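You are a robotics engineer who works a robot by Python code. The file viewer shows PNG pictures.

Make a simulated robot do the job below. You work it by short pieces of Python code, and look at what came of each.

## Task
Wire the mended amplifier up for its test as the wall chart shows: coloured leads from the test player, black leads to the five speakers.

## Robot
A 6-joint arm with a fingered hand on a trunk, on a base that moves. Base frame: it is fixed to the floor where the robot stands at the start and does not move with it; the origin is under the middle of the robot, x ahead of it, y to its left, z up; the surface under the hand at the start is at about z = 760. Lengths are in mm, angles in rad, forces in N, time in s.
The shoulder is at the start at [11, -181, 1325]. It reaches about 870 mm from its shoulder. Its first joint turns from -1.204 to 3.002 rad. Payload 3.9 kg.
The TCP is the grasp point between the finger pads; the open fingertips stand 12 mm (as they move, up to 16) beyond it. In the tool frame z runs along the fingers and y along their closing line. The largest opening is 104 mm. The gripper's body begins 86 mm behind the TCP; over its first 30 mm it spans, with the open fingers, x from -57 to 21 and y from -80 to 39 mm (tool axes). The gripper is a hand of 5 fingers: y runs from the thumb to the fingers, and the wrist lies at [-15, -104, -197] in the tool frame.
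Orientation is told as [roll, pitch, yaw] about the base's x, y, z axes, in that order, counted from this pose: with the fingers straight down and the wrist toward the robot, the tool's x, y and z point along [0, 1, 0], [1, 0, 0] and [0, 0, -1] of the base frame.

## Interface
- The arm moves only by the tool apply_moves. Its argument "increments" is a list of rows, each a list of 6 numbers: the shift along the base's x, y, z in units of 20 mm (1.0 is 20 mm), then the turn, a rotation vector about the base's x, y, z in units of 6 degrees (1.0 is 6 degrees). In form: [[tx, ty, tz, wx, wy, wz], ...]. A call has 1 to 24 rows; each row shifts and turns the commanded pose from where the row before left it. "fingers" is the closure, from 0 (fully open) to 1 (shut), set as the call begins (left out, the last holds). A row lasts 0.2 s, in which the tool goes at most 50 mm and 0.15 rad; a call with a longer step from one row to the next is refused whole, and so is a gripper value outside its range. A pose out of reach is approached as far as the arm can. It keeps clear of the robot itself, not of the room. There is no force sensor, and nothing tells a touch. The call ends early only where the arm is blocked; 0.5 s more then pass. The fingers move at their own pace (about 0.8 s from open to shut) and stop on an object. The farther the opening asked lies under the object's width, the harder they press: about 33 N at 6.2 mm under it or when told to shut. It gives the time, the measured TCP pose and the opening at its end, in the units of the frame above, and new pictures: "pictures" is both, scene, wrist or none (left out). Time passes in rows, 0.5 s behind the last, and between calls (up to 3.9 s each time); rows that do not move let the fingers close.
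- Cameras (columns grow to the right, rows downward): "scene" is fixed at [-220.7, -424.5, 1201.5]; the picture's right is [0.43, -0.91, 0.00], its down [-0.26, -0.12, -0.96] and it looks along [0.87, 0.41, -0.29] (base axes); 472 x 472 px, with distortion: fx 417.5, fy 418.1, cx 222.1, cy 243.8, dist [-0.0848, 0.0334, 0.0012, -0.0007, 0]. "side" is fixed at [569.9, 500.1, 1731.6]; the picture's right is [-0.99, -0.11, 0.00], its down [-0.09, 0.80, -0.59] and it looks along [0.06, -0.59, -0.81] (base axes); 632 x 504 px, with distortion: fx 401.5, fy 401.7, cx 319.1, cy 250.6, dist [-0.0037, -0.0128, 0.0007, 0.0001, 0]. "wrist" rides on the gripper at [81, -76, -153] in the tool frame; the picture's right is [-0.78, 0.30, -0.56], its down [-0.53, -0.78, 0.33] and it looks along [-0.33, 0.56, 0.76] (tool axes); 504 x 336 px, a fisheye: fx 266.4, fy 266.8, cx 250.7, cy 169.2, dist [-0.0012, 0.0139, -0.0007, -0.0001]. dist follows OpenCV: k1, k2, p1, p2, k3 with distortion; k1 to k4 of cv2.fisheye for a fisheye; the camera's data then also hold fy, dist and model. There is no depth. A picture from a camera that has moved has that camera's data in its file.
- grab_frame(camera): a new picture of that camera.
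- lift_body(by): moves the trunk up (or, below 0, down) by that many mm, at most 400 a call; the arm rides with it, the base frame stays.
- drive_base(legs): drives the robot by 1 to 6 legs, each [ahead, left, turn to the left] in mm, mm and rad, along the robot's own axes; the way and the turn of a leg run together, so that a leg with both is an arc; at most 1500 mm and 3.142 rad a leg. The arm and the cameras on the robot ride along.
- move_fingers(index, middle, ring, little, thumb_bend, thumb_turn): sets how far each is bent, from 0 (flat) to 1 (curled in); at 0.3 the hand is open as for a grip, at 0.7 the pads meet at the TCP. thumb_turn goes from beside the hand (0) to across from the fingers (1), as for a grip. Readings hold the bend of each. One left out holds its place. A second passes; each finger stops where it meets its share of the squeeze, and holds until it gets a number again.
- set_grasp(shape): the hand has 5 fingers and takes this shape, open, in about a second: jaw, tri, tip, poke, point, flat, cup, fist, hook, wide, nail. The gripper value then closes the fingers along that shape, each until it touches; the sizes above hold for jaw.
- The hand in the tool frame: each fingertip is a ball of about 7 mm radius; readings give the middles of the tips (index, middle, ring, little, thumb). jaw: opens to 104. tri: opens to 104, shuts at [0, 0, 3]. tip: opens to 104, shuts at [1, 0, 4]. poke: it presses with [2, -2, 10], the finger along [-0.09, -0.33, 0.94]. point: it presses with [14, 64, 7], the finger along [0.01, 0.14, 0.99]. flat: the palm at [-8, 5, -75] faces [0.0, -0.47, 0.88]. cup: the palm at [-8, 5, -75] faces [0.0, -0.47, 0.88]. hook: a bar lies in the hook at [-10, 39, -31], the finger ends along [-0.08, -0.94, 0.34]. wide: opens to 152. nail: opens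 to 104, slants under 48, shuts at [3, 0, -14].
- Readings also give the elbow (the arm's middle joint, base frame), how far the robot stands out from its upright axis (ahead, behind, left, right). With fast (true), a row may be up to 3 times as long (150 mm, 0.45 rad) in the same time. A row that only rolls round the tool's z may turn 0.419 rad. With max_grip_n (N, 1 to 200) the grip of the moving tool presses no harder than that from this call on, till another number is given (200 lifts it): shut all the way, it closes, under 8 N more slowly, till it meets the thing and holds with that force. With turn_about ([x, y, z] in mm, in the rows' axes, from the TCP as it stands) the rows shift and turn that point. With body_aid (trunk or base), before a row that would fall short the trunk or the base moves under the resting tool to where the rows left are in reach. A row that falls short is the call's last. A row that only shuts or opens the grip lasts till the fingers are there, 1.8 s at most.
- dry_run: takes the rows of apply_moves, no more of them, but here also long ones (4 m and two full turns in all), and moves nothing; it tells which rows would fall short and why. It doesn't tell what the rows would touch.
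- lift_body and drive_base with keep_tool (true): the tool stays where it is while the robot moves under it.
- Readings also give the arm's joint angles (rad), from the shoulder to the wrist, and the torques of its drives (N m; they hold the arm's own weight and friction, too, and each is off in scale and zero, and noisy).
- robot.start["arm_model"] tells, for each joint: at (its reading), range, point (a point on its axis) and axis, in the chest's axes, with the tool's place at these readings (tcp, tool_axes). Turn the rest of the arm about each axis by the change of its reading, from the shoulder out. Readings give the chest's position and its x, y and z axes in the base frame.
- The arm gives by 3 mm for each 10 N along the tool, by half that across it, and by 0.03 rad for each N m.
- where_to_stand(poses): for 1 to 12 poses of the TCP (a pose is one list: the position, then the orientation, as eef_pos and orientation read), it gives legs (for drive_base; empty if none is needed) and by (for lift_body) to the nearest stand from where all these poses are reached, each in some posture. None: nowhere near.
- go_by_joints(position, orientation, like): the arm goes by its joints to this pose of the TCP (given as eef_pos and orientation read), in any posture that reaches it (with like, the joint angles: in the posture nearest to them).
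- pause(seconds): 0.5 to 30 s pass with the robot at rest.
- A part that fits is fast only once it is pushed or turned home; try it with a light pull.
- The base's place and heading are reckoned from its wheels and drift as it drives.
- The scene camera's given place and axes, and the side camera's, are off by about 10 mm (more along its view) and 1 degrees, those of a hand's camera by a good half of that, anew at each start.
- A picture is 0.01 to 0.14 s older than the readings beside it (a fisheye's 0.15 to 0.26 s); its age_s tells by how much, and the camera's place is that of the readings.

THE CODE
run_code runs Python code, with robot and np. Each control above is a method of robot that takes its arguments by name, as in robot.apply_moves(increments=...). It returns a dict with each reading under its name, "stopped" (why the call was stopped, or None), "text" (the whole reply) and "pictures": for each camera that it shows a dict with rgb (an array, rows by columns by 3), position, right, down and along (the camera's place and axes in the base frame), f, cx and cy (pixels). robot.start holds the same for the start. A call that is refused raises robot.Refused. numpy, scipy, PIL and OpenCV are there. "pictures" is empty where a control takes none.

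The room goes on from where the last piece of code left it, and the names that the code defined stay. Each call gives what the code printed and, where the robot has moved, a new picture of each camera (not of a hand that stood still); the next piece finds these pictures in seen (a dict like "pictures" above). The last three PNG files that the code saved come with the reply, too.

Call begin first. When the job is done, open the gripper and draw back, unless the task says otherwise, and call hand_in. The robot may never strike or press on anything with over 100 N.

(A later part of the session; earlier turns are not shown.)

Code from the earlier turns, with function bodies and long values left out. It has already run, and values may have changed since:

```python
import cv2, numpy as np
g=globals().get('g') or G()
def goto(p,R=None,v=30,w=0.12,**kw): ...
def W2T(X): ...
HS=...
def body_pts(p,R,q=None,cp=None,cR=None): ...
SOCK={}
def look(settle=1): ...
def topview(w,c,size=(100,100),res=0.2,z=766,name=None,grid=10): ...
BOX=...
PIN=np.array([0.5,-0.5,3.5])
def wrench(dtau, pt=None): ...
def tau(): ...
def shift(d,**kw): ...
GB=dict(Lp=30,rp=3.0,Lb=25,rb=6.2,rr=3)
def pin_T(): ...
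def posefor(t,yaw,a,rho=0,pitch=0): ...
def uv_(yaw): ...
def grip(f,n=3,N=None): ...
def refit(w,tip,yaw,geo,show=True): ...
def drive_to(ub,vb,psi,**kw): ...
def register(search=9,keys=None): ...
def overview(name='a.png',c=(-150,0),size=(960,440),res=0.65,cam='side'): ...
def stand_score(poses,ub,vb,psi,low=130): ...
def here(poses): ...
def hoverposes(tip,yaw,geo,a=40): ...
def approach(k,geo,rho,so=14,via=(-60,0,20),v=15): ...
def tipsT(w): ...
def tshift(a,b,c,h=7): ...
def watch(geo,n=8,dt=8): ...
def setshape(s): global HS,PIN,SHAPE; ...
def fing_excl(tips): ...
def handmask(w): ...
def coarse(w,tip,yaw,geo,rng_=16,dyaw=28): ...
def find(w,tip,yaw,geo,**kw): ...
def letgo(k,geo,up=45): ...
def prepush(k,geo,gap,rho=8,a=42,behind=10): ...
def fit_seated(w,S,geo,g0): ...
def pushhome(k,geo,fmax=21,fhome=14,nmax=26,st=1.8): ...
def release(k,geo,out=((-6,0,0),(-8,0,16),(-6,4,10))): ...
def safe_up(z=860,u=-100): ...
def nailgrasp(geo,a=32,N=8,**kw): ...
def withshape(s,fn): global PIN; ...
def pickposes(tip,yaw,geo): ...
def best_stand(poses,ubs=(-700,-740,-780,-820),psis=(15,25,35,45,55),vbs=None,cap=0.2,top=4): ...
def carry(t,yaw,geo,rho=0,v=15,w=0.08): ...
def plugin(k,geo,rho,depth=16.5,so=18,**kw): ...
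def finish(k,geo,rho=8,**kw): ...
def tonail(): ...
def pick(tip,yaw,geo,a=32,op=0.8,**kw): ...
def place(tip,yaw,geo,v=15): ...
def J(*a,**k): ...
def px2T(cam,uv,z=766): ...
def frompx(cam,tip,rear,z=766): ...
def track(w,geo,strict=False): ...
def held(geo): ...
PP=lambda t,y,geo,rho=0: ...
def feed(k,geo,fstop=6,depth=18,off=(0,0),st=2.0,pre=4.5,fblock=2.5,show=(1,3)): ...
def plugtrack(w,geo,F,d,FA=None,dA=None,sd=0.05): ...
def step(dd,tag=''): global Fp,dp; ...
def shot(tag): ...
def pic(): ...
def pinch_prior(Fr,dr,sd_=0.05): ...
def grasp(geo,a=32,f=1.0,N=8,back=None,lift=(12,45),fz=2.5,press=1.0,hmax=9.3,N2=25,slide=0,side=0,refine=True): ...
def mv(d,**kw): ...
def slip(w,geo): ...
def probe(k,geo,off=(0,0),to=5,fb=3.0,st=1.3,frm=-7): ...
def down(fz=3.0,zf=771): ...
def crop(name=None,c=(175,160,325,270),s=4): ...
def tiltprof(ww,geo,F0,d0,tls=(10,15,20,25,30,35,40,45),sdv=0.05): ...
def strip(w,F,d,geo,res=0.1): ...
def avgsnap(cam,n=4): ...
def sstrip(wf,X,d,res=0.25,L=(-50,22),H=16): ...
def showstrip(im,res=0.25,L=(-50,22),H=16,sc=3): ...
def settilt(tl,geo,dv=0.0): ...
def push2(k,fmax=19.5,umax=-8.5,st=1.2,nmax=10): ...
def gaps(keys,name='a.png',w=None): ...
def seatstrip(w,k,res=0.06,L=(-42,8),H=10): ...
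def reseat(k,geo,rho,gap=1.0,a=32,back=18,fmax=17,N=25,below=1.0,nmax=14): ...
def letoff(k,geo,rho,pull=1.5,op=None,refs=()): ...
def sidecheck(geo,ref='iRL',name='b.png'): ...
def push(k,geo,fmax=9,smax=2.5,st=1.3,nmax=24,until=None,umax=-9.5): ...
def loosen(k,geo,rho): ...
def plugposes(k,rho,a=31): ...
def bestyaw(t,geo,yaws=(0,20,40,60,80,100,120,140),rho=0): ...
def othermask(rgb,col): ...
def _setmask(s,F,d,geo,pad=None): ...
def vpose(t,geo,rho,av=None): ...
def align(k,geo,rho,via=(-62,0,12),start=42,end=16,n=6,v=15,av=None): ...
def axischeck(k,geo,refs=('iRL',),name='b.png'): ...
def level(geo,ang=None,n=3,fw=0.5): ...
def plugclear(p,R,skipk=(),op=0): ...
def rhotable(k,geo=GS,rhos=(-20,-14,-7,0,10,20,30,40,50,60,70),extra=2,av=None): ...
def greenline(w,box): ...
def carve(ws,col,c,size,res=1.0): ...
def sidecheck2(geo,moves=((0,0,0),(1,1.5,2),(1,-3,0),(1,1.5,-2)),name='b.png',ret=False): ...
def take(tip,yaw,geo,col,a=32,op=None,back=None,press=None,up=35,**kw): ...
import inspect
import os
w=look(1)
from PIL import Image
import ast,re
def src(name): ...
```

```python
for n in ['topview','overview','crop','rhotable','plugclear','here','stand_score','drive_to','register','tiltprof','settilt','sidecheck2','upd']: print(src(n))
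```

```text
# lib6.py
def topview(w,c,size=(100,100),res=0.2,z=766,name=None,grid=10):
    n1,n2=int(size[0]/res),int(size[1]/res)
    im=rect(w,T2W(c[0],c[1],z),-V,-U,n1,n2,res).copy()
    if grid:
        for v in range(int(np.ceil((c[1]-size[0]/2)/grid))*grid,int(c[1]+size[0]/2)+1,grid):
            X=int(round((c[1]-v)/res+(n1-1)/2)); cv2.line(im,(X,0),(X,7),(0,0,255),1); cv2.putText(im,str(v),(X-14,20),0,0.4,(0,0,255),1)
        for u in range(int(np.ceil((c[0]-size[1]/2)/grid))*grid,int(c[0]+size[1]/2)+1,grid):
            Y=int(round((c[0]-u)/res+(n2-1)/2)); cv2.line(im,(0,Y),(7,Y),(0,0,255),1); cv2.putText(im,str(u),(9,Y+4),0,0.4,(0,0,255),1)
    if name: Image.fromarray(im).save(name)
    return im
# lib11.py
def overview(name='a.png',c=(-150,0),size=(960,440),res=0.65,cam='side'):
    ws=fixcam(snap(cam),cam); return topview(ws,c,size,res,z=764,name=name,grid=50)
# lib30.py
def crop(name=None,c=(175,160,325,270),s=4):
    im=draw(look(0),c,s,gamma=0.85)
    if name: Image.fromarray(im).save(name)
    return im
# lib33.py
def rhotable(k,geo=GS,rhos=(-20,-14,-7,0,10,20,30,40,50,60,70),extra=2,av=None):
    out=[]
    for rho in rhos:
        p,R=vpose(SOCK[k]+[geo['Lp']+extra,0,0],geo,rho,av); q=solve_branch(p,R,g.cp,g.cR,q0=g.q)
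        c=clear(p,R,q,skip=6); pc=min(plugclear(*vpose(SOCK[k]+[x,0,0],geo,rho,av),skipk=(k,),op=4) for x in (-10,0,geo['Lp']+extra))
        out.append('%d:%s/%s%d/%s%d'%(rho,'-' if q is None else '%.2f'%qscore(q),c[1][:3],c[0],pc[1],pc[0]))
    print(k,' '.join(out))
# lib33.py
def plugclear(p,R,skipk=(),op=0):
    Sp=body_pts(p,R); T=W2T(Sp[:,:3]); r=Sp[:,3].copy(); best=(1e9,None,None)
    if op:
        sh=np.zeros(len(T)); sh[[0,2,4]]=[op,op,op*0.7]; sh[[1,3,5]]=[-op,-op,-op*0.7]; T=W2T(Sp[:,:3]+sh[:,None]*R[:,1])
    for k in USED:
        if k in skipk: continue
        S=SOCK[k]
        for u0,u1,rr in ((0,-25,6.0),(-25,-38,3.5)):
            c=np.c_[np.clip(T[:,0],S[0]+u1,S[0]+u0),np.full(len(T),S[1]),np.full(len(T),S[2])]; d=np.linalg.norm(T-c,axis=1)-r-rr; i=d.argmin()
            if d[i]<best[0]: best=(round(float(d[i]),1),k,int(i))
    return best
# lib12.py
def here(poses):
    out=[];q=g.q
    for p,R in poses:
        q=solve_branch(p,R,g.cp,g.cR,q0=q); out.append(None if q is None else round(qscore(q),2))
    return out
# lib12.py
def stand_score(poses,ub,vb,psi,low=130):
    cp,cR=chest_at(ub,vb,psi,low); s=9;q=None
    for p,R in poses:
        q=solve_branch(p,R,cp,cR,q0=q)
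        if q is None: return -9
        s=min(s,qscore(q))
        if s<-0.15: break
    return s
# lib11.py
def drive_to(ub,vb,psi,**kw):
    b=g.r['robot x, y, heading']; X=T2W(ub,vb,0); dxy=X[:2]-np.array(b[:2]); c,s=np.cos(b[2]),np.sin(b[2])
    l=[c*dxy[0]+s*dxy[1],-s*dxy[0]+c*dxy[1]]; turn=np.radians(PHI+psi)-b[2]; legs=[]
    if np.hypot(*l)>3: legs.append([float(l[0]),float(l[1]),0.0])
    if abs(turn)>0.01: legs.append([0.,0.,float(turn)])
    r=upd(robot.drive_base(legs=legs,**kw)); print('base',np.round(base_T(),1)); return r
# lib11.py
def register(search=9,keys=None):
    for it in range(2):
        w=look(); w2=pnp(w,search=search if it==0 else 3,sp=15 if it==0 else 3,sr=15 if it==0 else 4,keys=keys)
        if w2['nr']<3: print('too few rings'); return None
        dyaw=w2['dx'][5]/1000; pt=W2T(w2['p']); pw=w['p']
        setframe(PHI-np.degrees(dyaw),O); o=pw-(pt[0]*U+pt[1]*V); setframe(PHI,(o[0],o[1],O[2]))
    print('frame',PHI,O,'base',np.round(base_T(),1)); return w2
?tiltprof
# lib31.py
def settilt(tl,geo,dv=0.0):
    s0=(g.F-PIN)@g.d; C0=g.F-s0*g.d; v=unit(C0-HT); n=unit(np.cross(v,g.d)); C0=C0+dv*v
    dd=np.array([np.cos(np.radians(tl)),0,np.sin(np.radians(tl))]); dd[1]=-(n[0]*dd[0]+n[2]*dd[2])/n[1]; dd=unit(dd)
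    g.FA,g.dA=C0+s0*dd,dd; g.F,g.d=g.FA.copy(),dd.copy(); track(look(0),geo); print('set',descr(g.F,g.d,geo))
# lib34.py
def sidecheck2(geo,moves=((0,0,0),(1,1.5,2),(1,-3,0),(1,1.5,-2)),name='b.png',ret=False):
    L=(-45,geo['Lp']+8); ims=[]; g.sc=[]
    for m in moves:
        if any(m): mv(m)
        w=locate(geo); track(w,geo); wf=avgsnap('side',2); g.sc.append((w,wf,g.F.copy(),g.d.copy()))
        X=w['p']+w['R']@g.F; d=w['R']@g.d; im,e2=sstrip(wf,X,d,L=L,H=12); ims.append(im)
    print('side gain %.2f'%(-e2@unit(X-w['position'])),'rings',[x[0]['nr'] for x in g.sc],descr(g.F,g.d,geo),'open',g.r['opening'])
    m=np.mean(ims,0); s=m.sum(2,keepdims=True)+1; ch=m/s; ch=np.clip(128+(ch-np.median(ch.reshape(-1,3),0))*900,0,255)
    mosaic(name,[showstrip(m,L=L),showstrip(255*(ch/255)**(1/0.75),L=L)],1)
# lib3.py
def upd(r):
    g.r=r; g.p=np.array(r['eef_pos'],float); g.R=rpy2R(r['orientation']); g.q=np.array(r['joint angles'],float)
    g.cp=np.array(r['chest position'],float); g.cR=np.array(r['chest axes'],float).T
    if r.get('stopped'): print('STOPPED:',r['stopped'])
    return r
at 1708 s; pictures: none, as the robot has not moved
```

```python
for n in ['handR','hover','pose_plug','body_pts','clear','jgoto','pinloc','locate','descr','tonail','pin_T','wrench','tau','track','refit','coarse','offs','adir','uv_']: print(src(n))
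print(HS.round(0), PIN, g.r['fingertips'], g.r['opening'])
```

```text
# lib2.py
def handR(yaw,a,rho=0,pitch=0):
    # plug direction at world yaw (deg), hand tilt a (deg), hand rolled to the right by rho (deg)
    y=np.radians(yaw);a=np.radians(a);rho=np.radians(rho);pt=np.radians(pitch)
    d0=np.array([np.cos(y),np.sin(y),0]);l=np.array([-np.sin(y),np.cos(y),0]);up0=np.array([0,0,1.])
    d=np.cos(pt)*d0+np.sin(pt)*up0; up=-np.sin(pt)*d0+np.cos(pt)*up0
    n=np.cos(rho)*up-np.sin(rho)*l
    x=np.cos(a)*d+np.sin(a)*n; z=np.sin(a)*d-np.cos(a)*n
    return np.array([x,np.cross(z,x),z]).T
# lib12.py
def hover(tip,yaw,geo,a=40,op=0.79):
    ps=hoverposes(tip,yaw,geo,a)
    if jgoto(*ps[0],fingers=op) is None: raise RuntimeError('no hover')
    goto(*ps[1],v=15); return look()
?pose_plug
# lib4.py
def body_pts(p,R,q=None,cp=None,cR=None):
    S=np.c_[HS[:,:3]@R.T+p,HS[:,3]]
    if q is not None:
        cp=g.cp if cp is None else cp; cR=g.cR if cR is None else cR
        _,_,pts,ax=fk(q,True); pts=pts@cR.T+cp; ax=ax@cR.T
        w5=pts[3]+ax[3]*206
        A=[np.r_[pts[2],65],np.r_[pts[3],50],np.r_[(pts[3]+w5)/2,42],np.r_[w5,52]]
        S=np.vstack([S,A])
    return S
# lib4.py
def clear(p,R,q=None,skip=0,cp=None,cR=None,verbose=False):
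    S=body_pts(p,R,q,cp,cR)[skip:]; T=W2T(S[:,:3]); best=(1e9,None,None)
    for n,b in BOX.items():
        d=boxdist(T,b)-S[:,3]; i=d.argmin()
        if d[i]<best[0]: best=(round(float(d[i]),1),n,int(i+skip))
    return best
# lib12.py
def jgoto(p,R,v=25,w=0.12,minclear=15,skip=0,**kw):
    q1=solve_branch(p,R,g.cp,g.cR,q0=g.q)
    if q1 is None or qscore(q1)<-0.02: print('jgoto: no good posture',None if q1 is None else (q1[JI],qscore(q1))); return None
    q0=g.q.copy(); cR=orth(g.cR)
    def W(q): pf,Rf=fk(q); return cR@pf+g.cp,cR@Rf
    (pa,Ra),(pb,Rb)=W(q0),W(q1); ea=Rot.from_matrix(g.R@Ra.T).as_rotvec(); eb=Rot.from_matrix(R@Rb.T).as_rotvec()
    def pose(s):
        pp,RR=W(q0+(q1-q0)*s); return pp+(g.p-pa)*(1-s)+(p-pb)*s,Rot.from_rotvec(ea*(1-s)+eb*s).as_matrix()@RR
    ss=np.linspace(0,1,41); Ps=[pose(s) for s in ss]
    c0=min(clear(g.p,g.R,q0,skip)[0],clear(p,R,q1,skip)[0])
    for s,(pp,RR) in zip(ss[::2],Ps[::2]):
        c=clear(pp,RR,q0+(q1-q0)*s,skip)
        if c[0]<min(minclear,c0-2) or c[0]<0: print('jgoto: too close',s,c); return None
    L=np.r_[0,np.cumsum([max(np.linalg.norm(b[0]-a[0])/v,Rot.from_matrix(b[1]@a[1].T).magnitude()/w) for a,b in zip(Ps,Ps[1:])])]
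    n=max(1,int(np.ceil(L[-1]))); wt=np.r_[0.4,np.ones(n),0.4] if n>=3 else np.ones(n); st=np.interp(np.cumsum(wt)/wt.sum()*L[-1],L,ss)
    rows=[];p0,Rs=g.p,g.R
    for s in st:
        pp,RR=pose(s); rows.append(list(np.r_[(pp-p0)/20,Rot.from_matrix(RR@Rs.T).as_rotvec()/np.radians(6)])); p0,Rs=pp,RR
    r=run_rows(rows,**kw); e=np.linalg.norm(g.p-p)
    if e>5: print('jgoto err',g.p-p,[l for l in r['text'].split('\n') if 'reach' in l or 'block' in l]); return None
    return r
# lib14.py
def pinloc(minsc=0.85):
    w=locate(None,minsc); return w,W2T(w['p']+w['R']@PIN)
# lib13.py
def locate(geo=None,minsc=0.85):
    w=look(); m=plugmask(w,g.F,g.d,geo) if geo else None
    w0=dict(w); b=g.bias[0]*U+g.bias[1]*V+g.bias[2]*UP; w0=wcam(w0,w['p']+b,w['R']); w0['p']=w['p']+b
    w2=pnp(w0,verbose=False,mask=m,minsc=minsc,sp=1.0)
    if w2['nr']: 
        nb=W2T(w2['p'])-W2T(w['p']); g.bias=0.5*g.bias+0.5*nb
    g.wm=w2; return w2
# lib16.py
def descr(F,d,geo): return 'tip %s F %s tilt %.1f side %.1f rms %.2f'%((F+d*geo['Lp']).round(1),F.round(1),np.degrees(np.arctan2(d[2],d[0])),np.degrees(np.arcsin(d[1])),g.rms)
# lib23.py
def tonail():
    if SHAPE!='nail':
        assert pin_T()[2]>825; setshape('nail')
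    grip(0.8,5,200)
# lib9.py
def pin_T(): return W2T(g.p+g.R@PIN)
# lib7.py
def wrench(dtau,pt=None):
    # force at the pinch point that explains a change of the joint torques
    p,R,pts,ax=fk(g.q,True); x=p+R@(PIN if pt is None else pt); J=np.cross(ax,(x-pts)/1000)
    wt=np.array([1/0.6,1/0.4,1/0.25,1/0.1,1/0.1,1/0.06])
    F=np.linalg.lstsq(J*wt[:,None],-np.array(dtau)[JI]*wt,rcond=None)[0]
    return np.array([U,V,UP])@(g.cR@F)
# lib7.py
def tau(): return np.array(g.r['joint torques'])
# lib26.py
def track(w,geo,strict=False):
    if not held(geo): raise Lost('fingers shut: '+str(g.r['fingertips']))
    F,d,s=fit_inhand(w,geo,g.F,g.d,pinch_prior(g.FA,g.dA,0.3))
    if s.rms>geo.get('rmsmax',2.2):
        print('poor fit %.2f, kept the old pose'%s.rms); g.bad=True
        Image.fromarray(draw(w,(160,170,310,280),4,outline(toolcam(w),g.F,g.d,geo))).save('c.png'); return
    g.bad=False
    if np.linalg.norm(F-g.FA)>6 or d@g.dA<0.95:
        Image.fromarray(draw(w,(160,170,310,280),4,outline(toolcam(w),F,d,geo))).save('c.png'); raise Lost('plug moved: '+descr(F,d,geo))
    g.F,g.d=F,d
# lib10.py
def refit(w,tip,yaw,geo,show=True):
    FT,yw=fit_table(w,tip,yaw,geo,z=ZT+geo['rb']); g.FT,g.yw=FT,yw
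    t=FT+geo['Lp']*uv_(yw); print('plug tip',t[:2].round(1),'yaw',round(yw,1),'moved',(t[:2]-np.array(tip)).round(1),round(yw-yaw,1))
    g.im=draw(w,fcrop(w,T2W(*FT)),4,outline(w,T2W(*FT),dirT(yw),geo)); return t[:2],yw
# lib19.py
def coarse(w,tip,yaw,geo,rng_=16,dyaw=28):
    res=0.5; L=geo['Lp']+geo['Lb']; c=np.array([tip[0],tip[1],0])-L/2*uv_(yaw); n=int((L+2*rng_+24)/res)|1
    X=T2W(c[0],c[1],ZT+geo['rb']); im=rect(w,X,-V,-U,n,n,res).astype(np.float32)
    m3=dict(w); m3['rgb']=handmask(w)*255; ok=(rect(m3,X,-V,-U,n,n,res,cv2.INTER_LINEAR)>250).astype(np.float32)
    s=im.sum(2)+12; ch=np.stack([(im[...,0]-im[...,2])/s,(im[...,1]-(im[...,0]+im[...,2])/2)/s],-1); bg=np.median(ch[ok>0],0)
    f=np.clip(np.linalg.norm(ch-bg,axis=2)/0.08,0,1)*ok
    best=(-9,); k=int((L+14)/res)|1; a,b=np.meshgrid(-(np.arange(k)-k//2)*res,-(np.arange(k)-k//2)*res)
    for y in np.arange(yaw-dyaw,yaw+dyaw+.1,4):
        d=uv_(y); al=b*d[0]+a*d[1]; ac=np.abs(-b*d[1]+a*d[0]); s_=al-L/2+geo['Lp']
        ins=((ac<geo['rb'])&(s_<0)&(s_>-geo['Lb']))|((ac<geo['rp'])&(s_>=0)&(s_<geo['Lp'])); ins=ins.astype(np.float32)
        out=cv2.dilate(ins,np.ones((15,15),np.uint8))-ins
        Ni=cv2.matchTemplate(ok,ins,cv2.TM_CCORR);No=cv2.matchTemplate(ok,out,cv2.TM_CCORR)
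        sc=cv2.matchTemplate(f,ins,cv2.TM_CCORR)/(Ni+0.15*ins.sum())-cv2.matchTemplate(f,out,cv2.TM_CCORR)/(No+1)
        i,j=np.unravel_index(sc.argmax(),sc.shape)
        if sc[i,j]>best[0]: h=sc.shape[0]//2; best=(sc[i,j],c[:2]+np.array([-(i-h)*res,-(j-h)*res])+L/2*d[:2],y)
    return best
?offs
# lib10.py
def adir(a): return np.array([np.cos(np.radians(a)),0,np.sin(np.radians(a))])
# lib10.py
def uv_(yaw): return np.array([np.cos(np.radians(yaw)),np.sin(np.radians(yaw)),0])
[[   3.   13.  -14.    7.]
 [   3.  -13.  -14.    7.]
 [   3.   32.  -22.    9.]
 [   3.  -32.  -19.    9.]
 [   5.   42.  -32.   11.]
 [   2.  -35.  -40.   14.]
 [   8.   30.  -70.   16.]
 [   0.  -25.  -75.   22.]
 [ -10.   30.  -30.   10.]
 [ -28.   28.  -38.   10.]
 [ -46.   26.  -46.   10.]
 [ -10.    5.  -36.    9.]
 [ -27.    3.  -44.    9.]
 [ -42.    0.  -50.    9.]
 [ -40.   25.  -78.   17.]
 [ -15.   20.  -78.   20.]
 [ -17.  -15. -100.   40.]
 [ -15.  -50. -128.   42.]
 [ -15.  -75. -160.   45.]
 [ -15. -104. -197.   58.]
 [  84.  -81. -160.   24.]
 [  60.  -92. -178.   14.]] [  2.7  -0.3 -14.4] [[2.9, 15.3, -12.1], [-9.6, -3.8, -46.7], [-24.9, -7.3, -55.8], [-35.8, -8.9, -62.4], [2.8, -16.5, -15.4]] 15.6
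at 1708 s; pictures: none, as the robot has not moved
```

```python
g.col='black'
w=look(0)
t2,y2=refit(w,(-135,383),74,GB); im2=g.im
topview(w,(-130,350),(160,140),0.2,name='a.png')
for yaw in (-14,-5,5,166):
    print(yaw,[(a,here([posefor((-131,335,830),yaw,a),posefor((-131,335,769),yaw,a),posefor((-100,328,769),yaw,a)])) for a in (5,15,25)])
print(pin_T(), BOX)
```

```text
plug tip [-138.   382.9] yaw 78.0 moved [-3.  -0.1] 4.0
-14 [(5, [None, -0.03, 0.06]), (15, [None, 0.05, 0.12]), (25, [0.01, 0.15, 0.2])]
-5 [(5, [None, 0.02, 0.1]), (15, [-0.02, 0.12, 0.17]), (25, [0.09, 0.23, 0.27])]
5 [(5, [None, 0.09, 0.16]), (15, [0.05, 0.2, 0.25]), (25, [0.18, 0.23, 0.31])]
166 [(5, [np.float64(0.59), np.float64(0.52), np.float64(0.43)]), (15, [0.47, np.float64(0.42), np.float64(0.31)]), (25, [0.33, np.float64(0.3), np.float64(0.11)])]
[-148.37  343.52  788.43] {'table': (-352, 190, -1200, 450, 720, 760), 'table2': (-1300, 190, -1200, -478, 720, 760), 'amp': (-6, 170, -178, 178, 760, 890), 'player': (0, 170, -156, 156, 885, 942), 'spkC': (10, 110, -82, 82, 940, 1012), 'FL': (28, 130, 220, 300, 760, 892), 'RL': (28, 130, 356, 436, 760, 892), 'FR': (28, 130, -300, -220, 760, 892), 'RR': (28, 130, -436, -356, 760, 892), 'wall': (185, 300, -1500, 1500, 0, 2500)}
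at 1708 s; pictures: a.png
```

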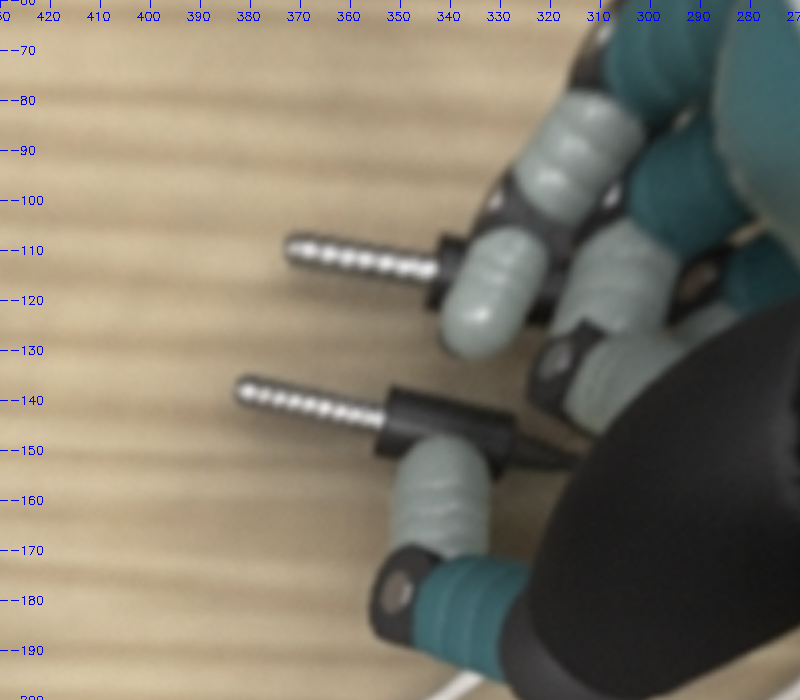

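```python
shift((0,0,45),n=3)
J(*posefor((-131.5,333,830),170,12))
grip(0.97,4,5)
goto(*posefor((-131.5,333,790),170,12),v=12); goto(*posefor((-131.5,333,779),170,12),v=6)
w=look(); print(pin_T(),g.r['fingertips'])
crop('b.png',c=(150,140,350,290),s=4)
topview(w,(-130,350),(160,140),0.2,name='a.png')
```

```text
[-131.81  331.67  779.12] [[4.5, 8.5, -13.7], [-9.0, -3.7, -46.9], [-25.2, -6.3, -55.0], [-37.7, -8.9, -63.1], [2.9, -9.6, -14.5]]
at 1718 s; pictures: scene, wrist, side, b.png, a.png
```

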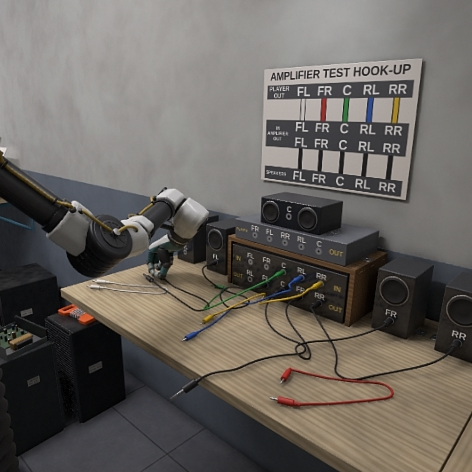

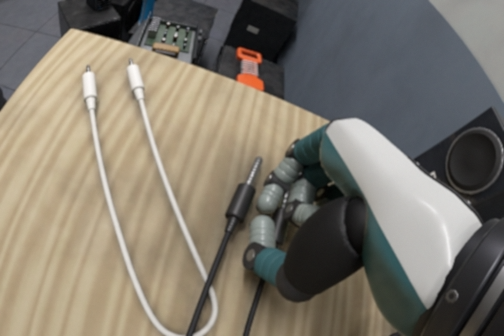

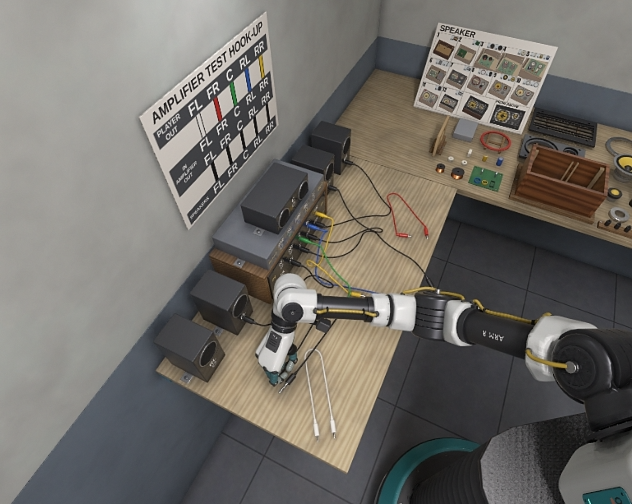

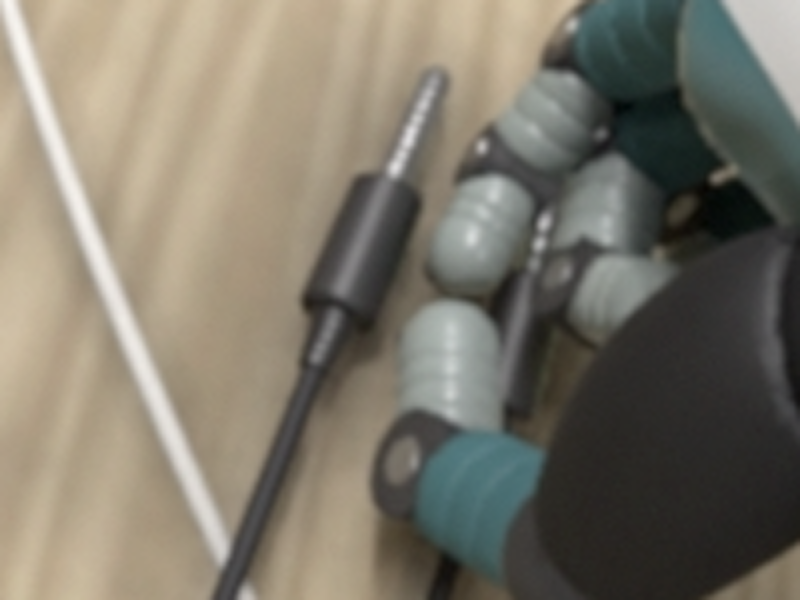

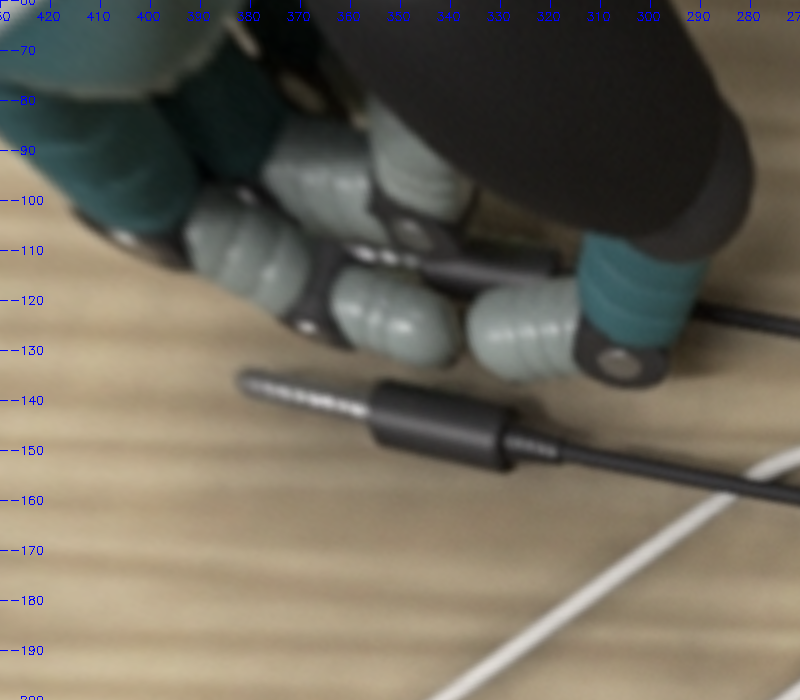

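```python
shift((1,0,0)); h=down(); shift((0,0,1.5)); t0=tau()
for i in range(4):
    shift((9.5,-1.5,0),n=3); print(pin_T().round(1),wrench(tau()-t0).round(1))
shift((-4,0,4),n=2); shift((0,0,30),n=3)
J(*hoverposes((-137,383),77,GB,32)[0],fingers=0.79)
w=look(); topview(w,(-130,350),(200,200),0.25,name='a.png')
```

```text
down at 7.5 [-0.7 -0.4  4.8]
[-120.9  331.2  767.6] [-1.7 -0.2  2.3]
[-110.7  330.4  767.4] [-1.1 -0.6  0.7]
[-101.4  329.3  767.8] [-1.4 -0.6  2.4]
[-92.7 326.7 768.6] [-1.2 -0.1 -0.5]
jgoto: too close 0.15000000000000002 (13.6, 'table', 0)
Traceback (most recent call last):
  File "code212", line 5, in <module>
    J(*hoverposes((-137,383),77,GB,32)[0],fingers=0.79)
    ~^^^^^^^^^^^^^^^^^^^^^^^^^^^^^^^^^^^^^^^^^^^^^^^^^^
RuntimeError: jgoto failed
at 1730 s; pictures: scene, wrist, side
```

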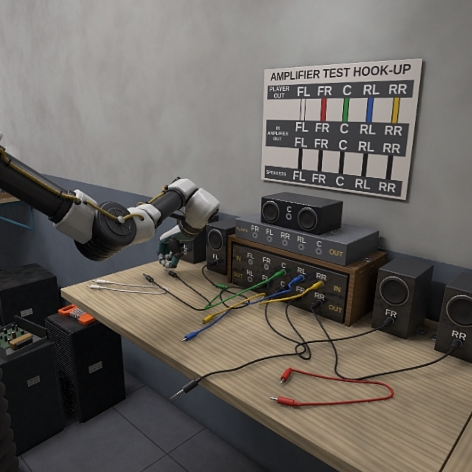

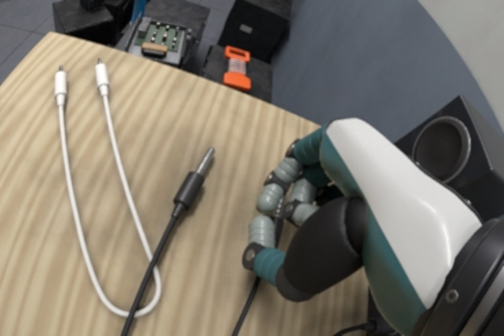

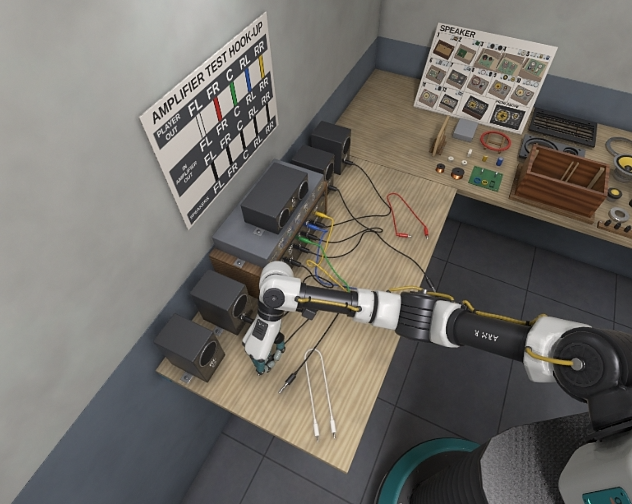

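```python
shift((-40,0,45),n=4)
goto(*hoverposes((-137,383),77,GB,32)[0],v=20,w=0.12)
ok=take((-137,383),78,GB,'black',a=32); print(ok)
```

```text
coarse 0.56 plug tip [-136.5  382. ] yaw 77.4 moved [0. 0.] -0.6
plug tip [-136.6  381.6] yaw 77.9 moved [-0.1 -0.4] 0.5
tilt 32 tips above table 7.4 rings 3 [-1.4 -1.4  3.9]
tips [4.4, 12.5, -14.0] [3.2, -11.2, -15.9]
table tip [40.3  0.1  9.2] F [14.8  0.1 -6.6] tilt 31.6 side 0.2 rms 1.01 grip at 13.7, axis below 1.4
lift  tip [40.3 -0.9  9.1] F [14.7 -0.3 -6.6] tilt 31.6 side -1.2 rms 1.01 tips [  2.5  13.2 -13.8] [  1.8 -11.8 -16. ]
opening 10.3 10.3 tip [40.5 -1.1  9.1] F [14.8 -0.5 -6.5] tilt 31.4 side -1.2 rms 0.95
True
at 1752 s; pictures: scene, wrist, side, a.png
```

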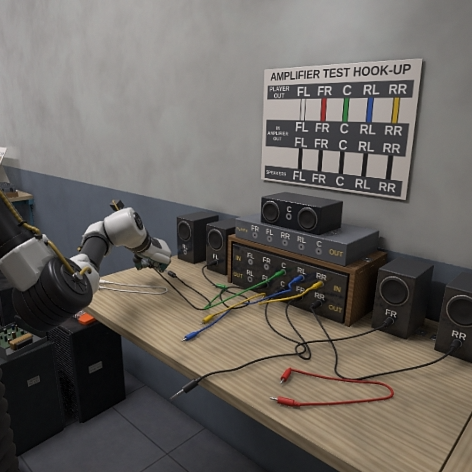

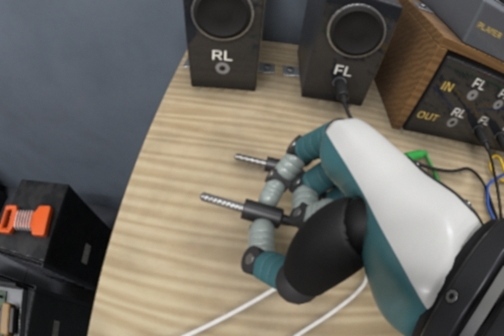

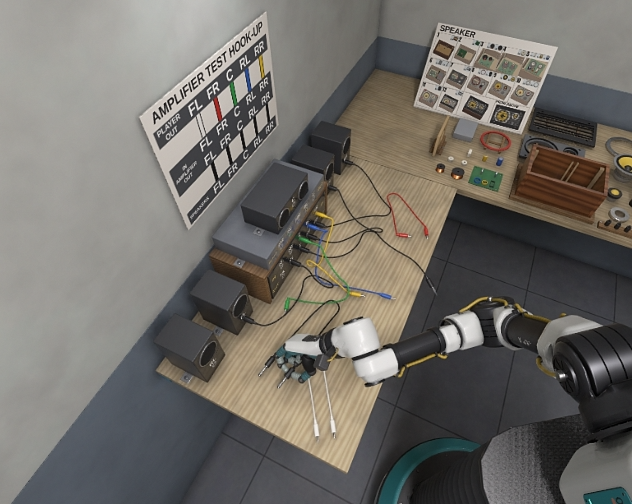

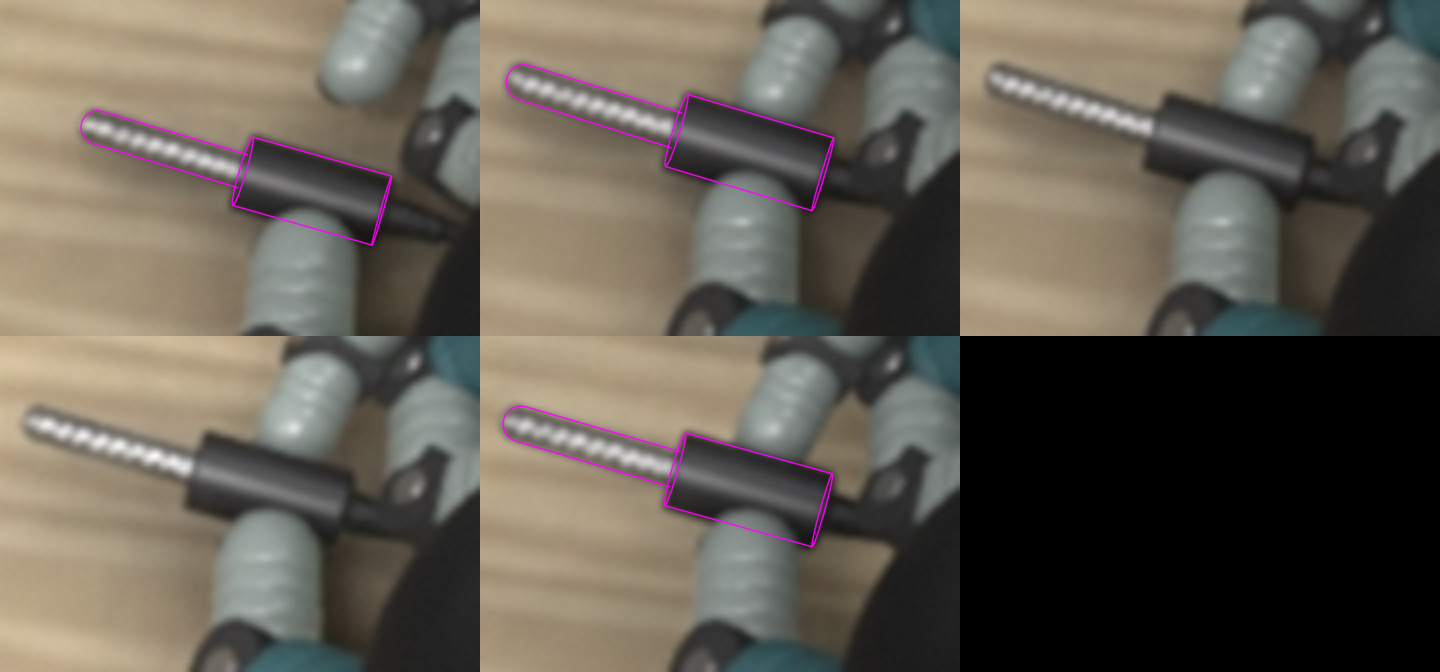

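```python
rhotable('sRL',GB,rhos=(0,10,15,22,30,40))
carry((-90,395,808),40,GB,rho=10)
carry((-35,395,806),5,GB,rho=22)
crop('b.png')
```

```text
sRL 0:-0.11/RL19/sFL74 10:0.06/tab19/sFL71 15:0.11/tab17/sFL70 22:0.18/tab14/sFL70 30:0.24/tab11/sFL67 40:0.29/tab7/sFL61
carry tip [40.3 -2.1  9.1] F [14.8 -0.8 -6.5] tilt 31.5 side -2.5 rms 0.95
carry tip [40.4 -1.8  9.3] F [14.9 -0.8 -6.4] tilt 31.5 side -1.9 rms 0.85
at 1759 s; pictures: scene, wrist, side, b.png
```

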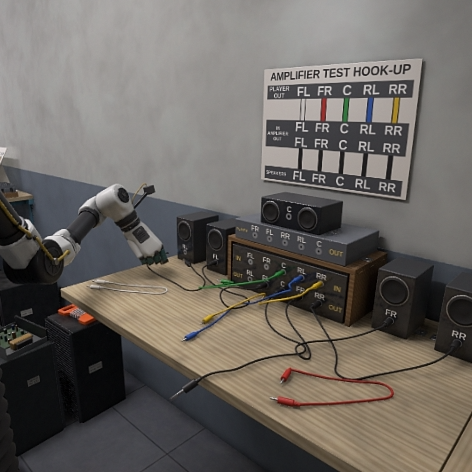

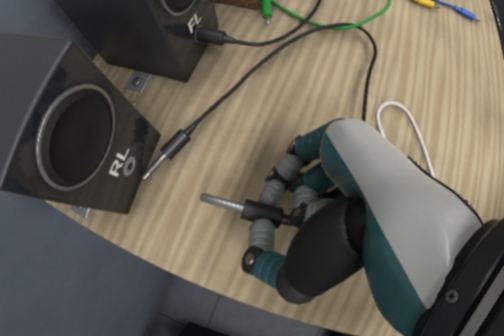

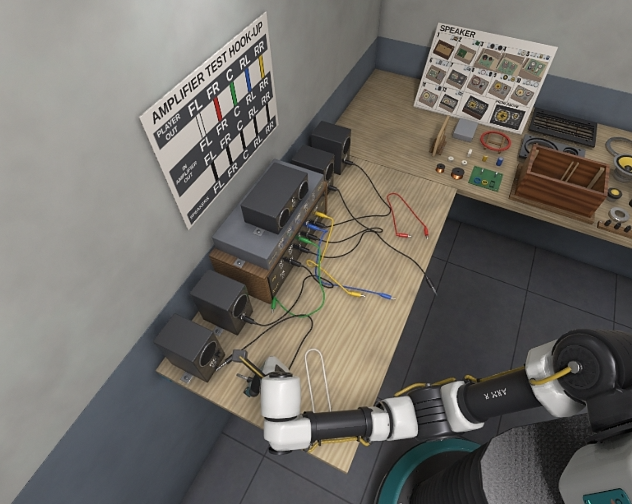

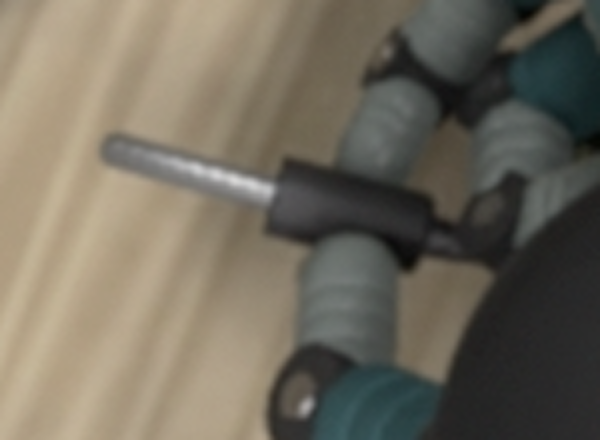

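```python
w=look(0); topview(w,(-40,300),(300,220),0.3,name='c.png',grid=20)
F0,d0=g.F.copy(),g.d.copy()
t1,y1=find(w,(20,370),50,GB,rng_=25)
for rho in (10,14,18,22):
    p,R=vpose(SOCK['sRL']+[32,0,0],GB,rho); Sp=body_pts(p,R); T=W2T(Sp[:,:3])
    P=np.array([np.r_[t1,766.6]-s*uv_(y1) for s in np.arange(0,56,2)]); rr=np.where(np.arange(0,56,2)<30,3,6.2)
    D=np.linalg.norm(T[:,None]-P[None],axis=2)-Sp[:,3:4]-rr[None]; print(rho,D.min().round(1),np.unravel_index(D.argmin(),D.shape))
```

```text
coarse 0.53 [ 30.5 398.1] 66.0 plug tip [ 30.5 398.1] yaw 65.9 moved [0.  0.1] -0.1
10 11.7 (np.int64(2), np.int64(20))
14 9.4 (np.int64(2), np.int64(20))
18 7.1 (np.int64(2), np.int64(20))
22 4.8 (np.int64(2), np.int64(20))
at 1759 s; pictures: c.png
```

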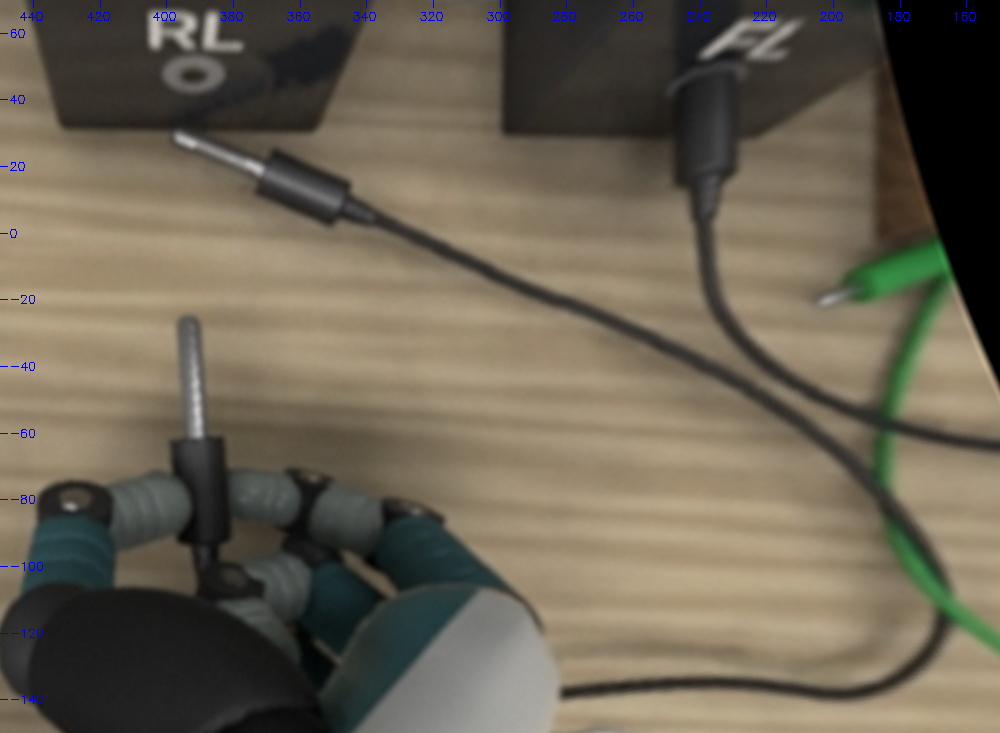

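```python
g.F,g.d=F0,d0
est=align('sRL',GB,15,via=(-45,0,10),start=30,end=14,n=4)
```

```text
rings 1 tip [40.4 -2.   9.3] F [14.9 -0.8 -6.4] tilt 31.6 side -2.4 rms 0.91 | rel [-37.5  -0.2  -1.4] ang [ 0.2 -0.3]
  r 1 rel [-29.2   0.4   0.2] est [-29.2   0.4   0.2] tip [40.5 -2.   9.3] F [15.  -0.8 -6.4] tilt 31.6 side -2.3 rms 1.01
  r 1 rel [-26.2   0.6  -0.2] est [-25.7   0.3  -0.1] tip [40.5 -2.   9.3] F [14.9 -0.8 -6.4] tilt 31.6 side -2.4 rms 1.06
  r 1 rel [-21.4  -0.4   0.7] est [-21.6  -0.1   0.2] tip [40.4 -2.1  9.3] F [14.9 -0.8 -6.4] tilt 31.6 side -2.4 rms 1.20
  r 1 rel [-18.3   0.2  -0.3] est [-17.8   0.1  -0.1] tip [40.4 -2.1  9.3] F [14.9 -0.8 -6.4] tilt 31.6 side -2.4 rms 1.58
  r 0 rel [-13.4  -1.   -1.1] est [-13.7  -0.4  -0.2] tip [40.7 -1.8  9.3] F [15.1 -0.9 -6.3] tilt 31.4 side -1.9 rms 1.74
ang [-0.2 -0. ] bias [-1.5 -0.4 -0.5]
at 1765 s; pictures: scene, wrist, side, a.png
```

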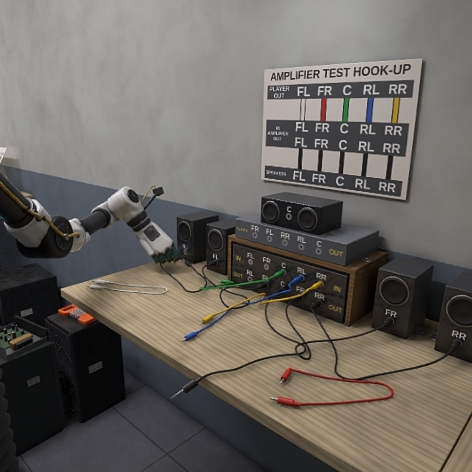

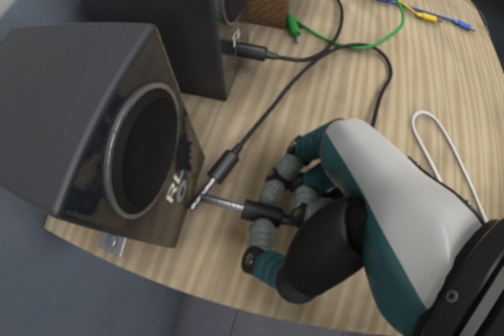

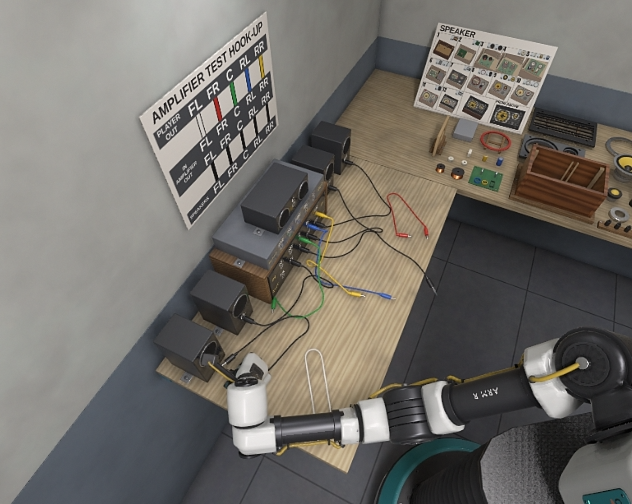

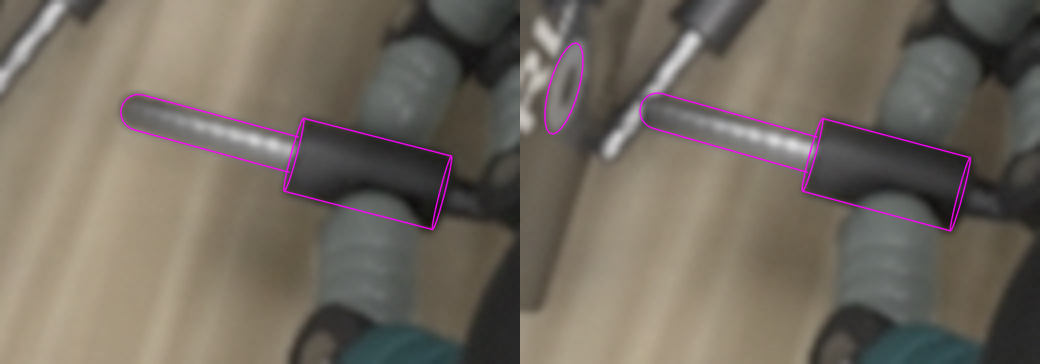

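```python
res=probe('sRL',GB,to=8,st=1.6)
```

```text
-5.4:0.1|0.0,-1 -3.8:-0.2|-0.0,-1 -2.2:0.0|-0.1,-1 -0.6:-0.8|-0.1,-1 1.0:-0.5|-0.0,-1 2.6:-0.3|-0.1,-0 4.2:0.5|-0.0,-1 5.8:-0.7|0.0,-0 7.4:0.2|-0.1,0 9.0:-0.6|0.0,1 in
at 1774 s; pictures: scene, wrist, side, b.png
```

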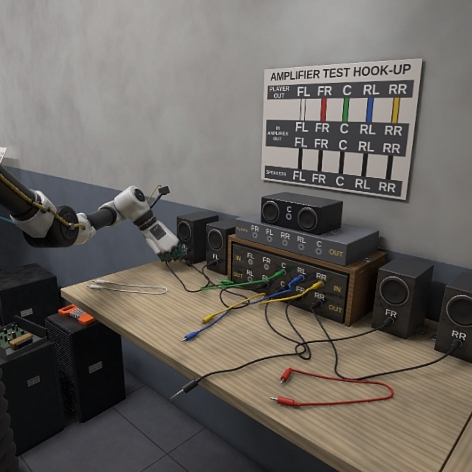

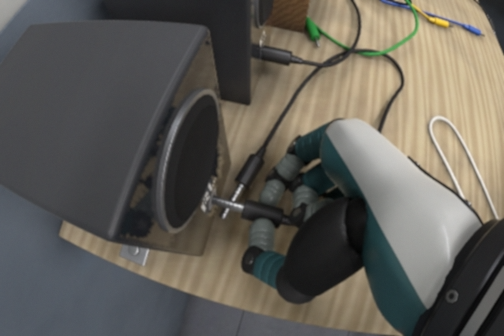

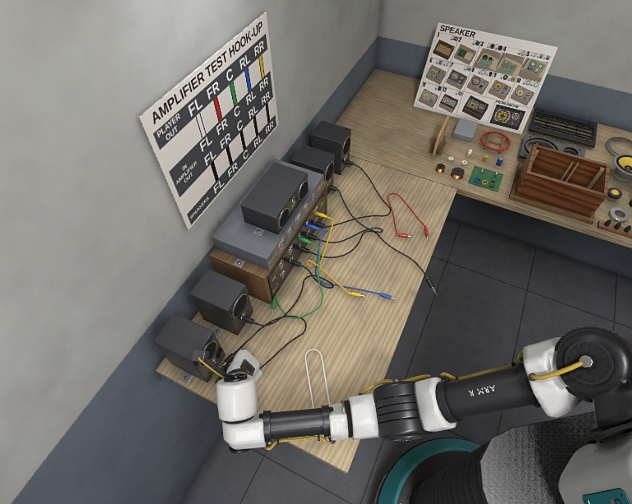

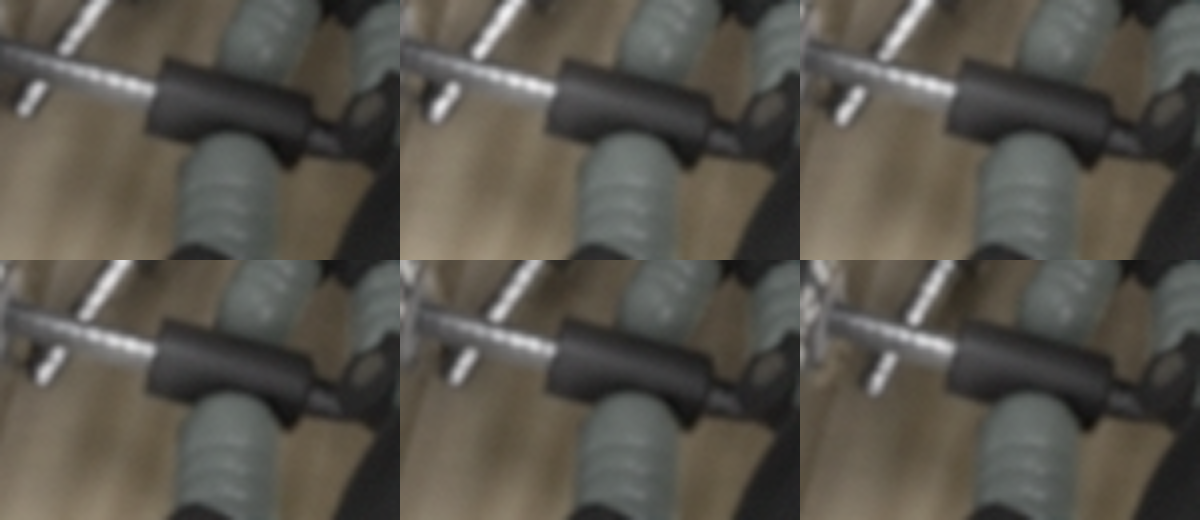

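```python
grip(1,3,25); dep,Fz=push('sRL',GB,fmax=18,smax=5,st=1.6,nmax=26,umax=-10.5)
```

```text
10.5:0.6|-0.1,-0 10.5:2.7|0.2,-1 11.2:3.4|0.9,-2 11.6:3.4|1.2,-2 12.7:2.9|1.4,1 13.1:4.1|1.4,1 16.6:3.0|1.5,1 16.9:5.2|1.4,1 18.2:7.5|1.5,-0 19.0:10.7|1.3,-1 20.0:12.9|1.6,-4 19.9:14.3|2.2,-3 23.2:9.4|2.4,-1 24.9:8.9|2.4,-1 26.3:8.7|2.1,-0 27.8:8.3|2.8,-1 29.6:10.1|2.0,1 31.0:11.3|2.1,-1
F [-11.3  -2.    0.1] dep [31.  -0.9 -0.4] pinch [-11.1  -0.4  -0.1] clear (37.9, 'RL', 17)
at 1785 s; pictures: scene, wrist, side, b.png
```

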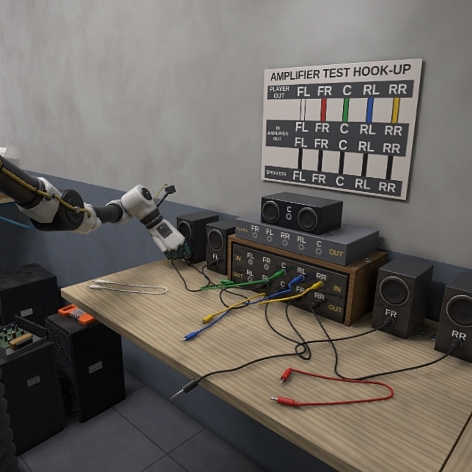

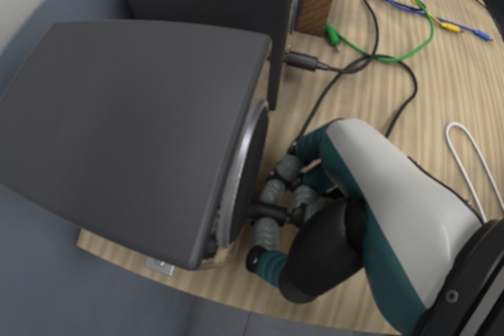

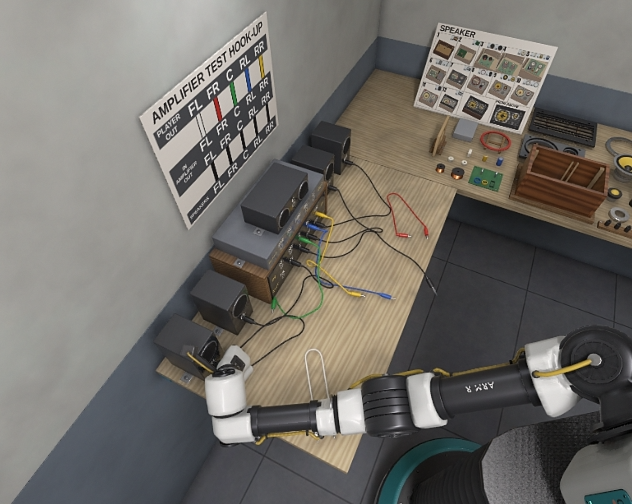

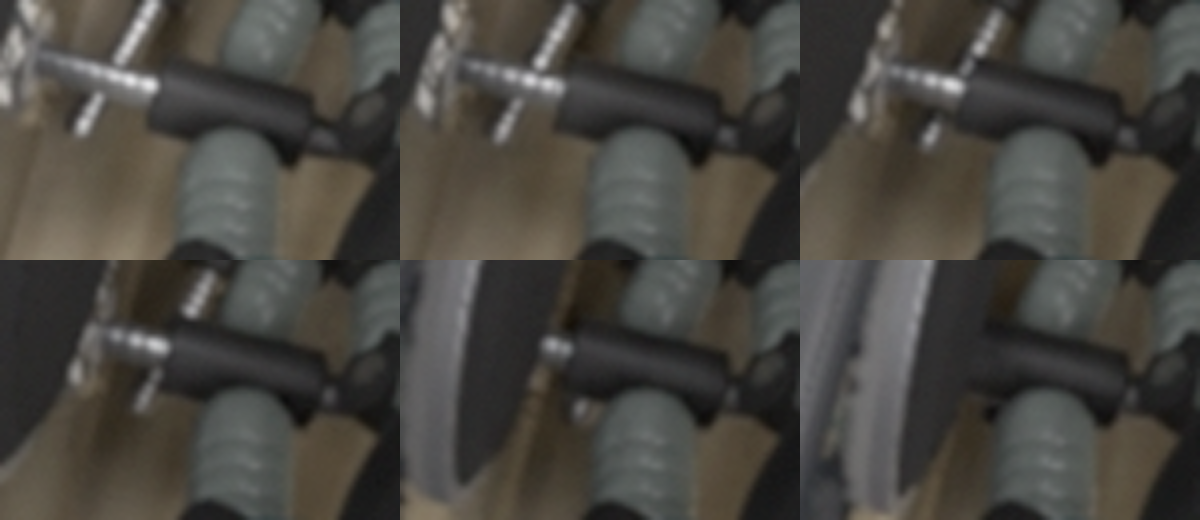

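```python
loosen('sRL',GB,15)
reseat('sRL',GB,15,gap=1.0,back=19,fmax=18.5,nmax=22)
gp=letoff('sRL',GB,15,pull=-1.5)
```

```text
grip F [-1.7 -1.5  0.6] [2.8, 11.8, -13.5] [3.6, -12.0, -16.2]
-20.0:4.9 -19.7:8.6 -18.8:9.3 -18.6:12.0 -18.4:12.6 -18.8:15.1 -18.3:17.3 -17.2:18.2 -15.6:21.3 [-21.3  -0.1   1.7]
pull ['-3.9', '-1.2'] final gap [0.9 1.  1.6] rings 0 cost 0.58
at 1806 s; pictures: scene, wrist, side, b.png, a.png
```

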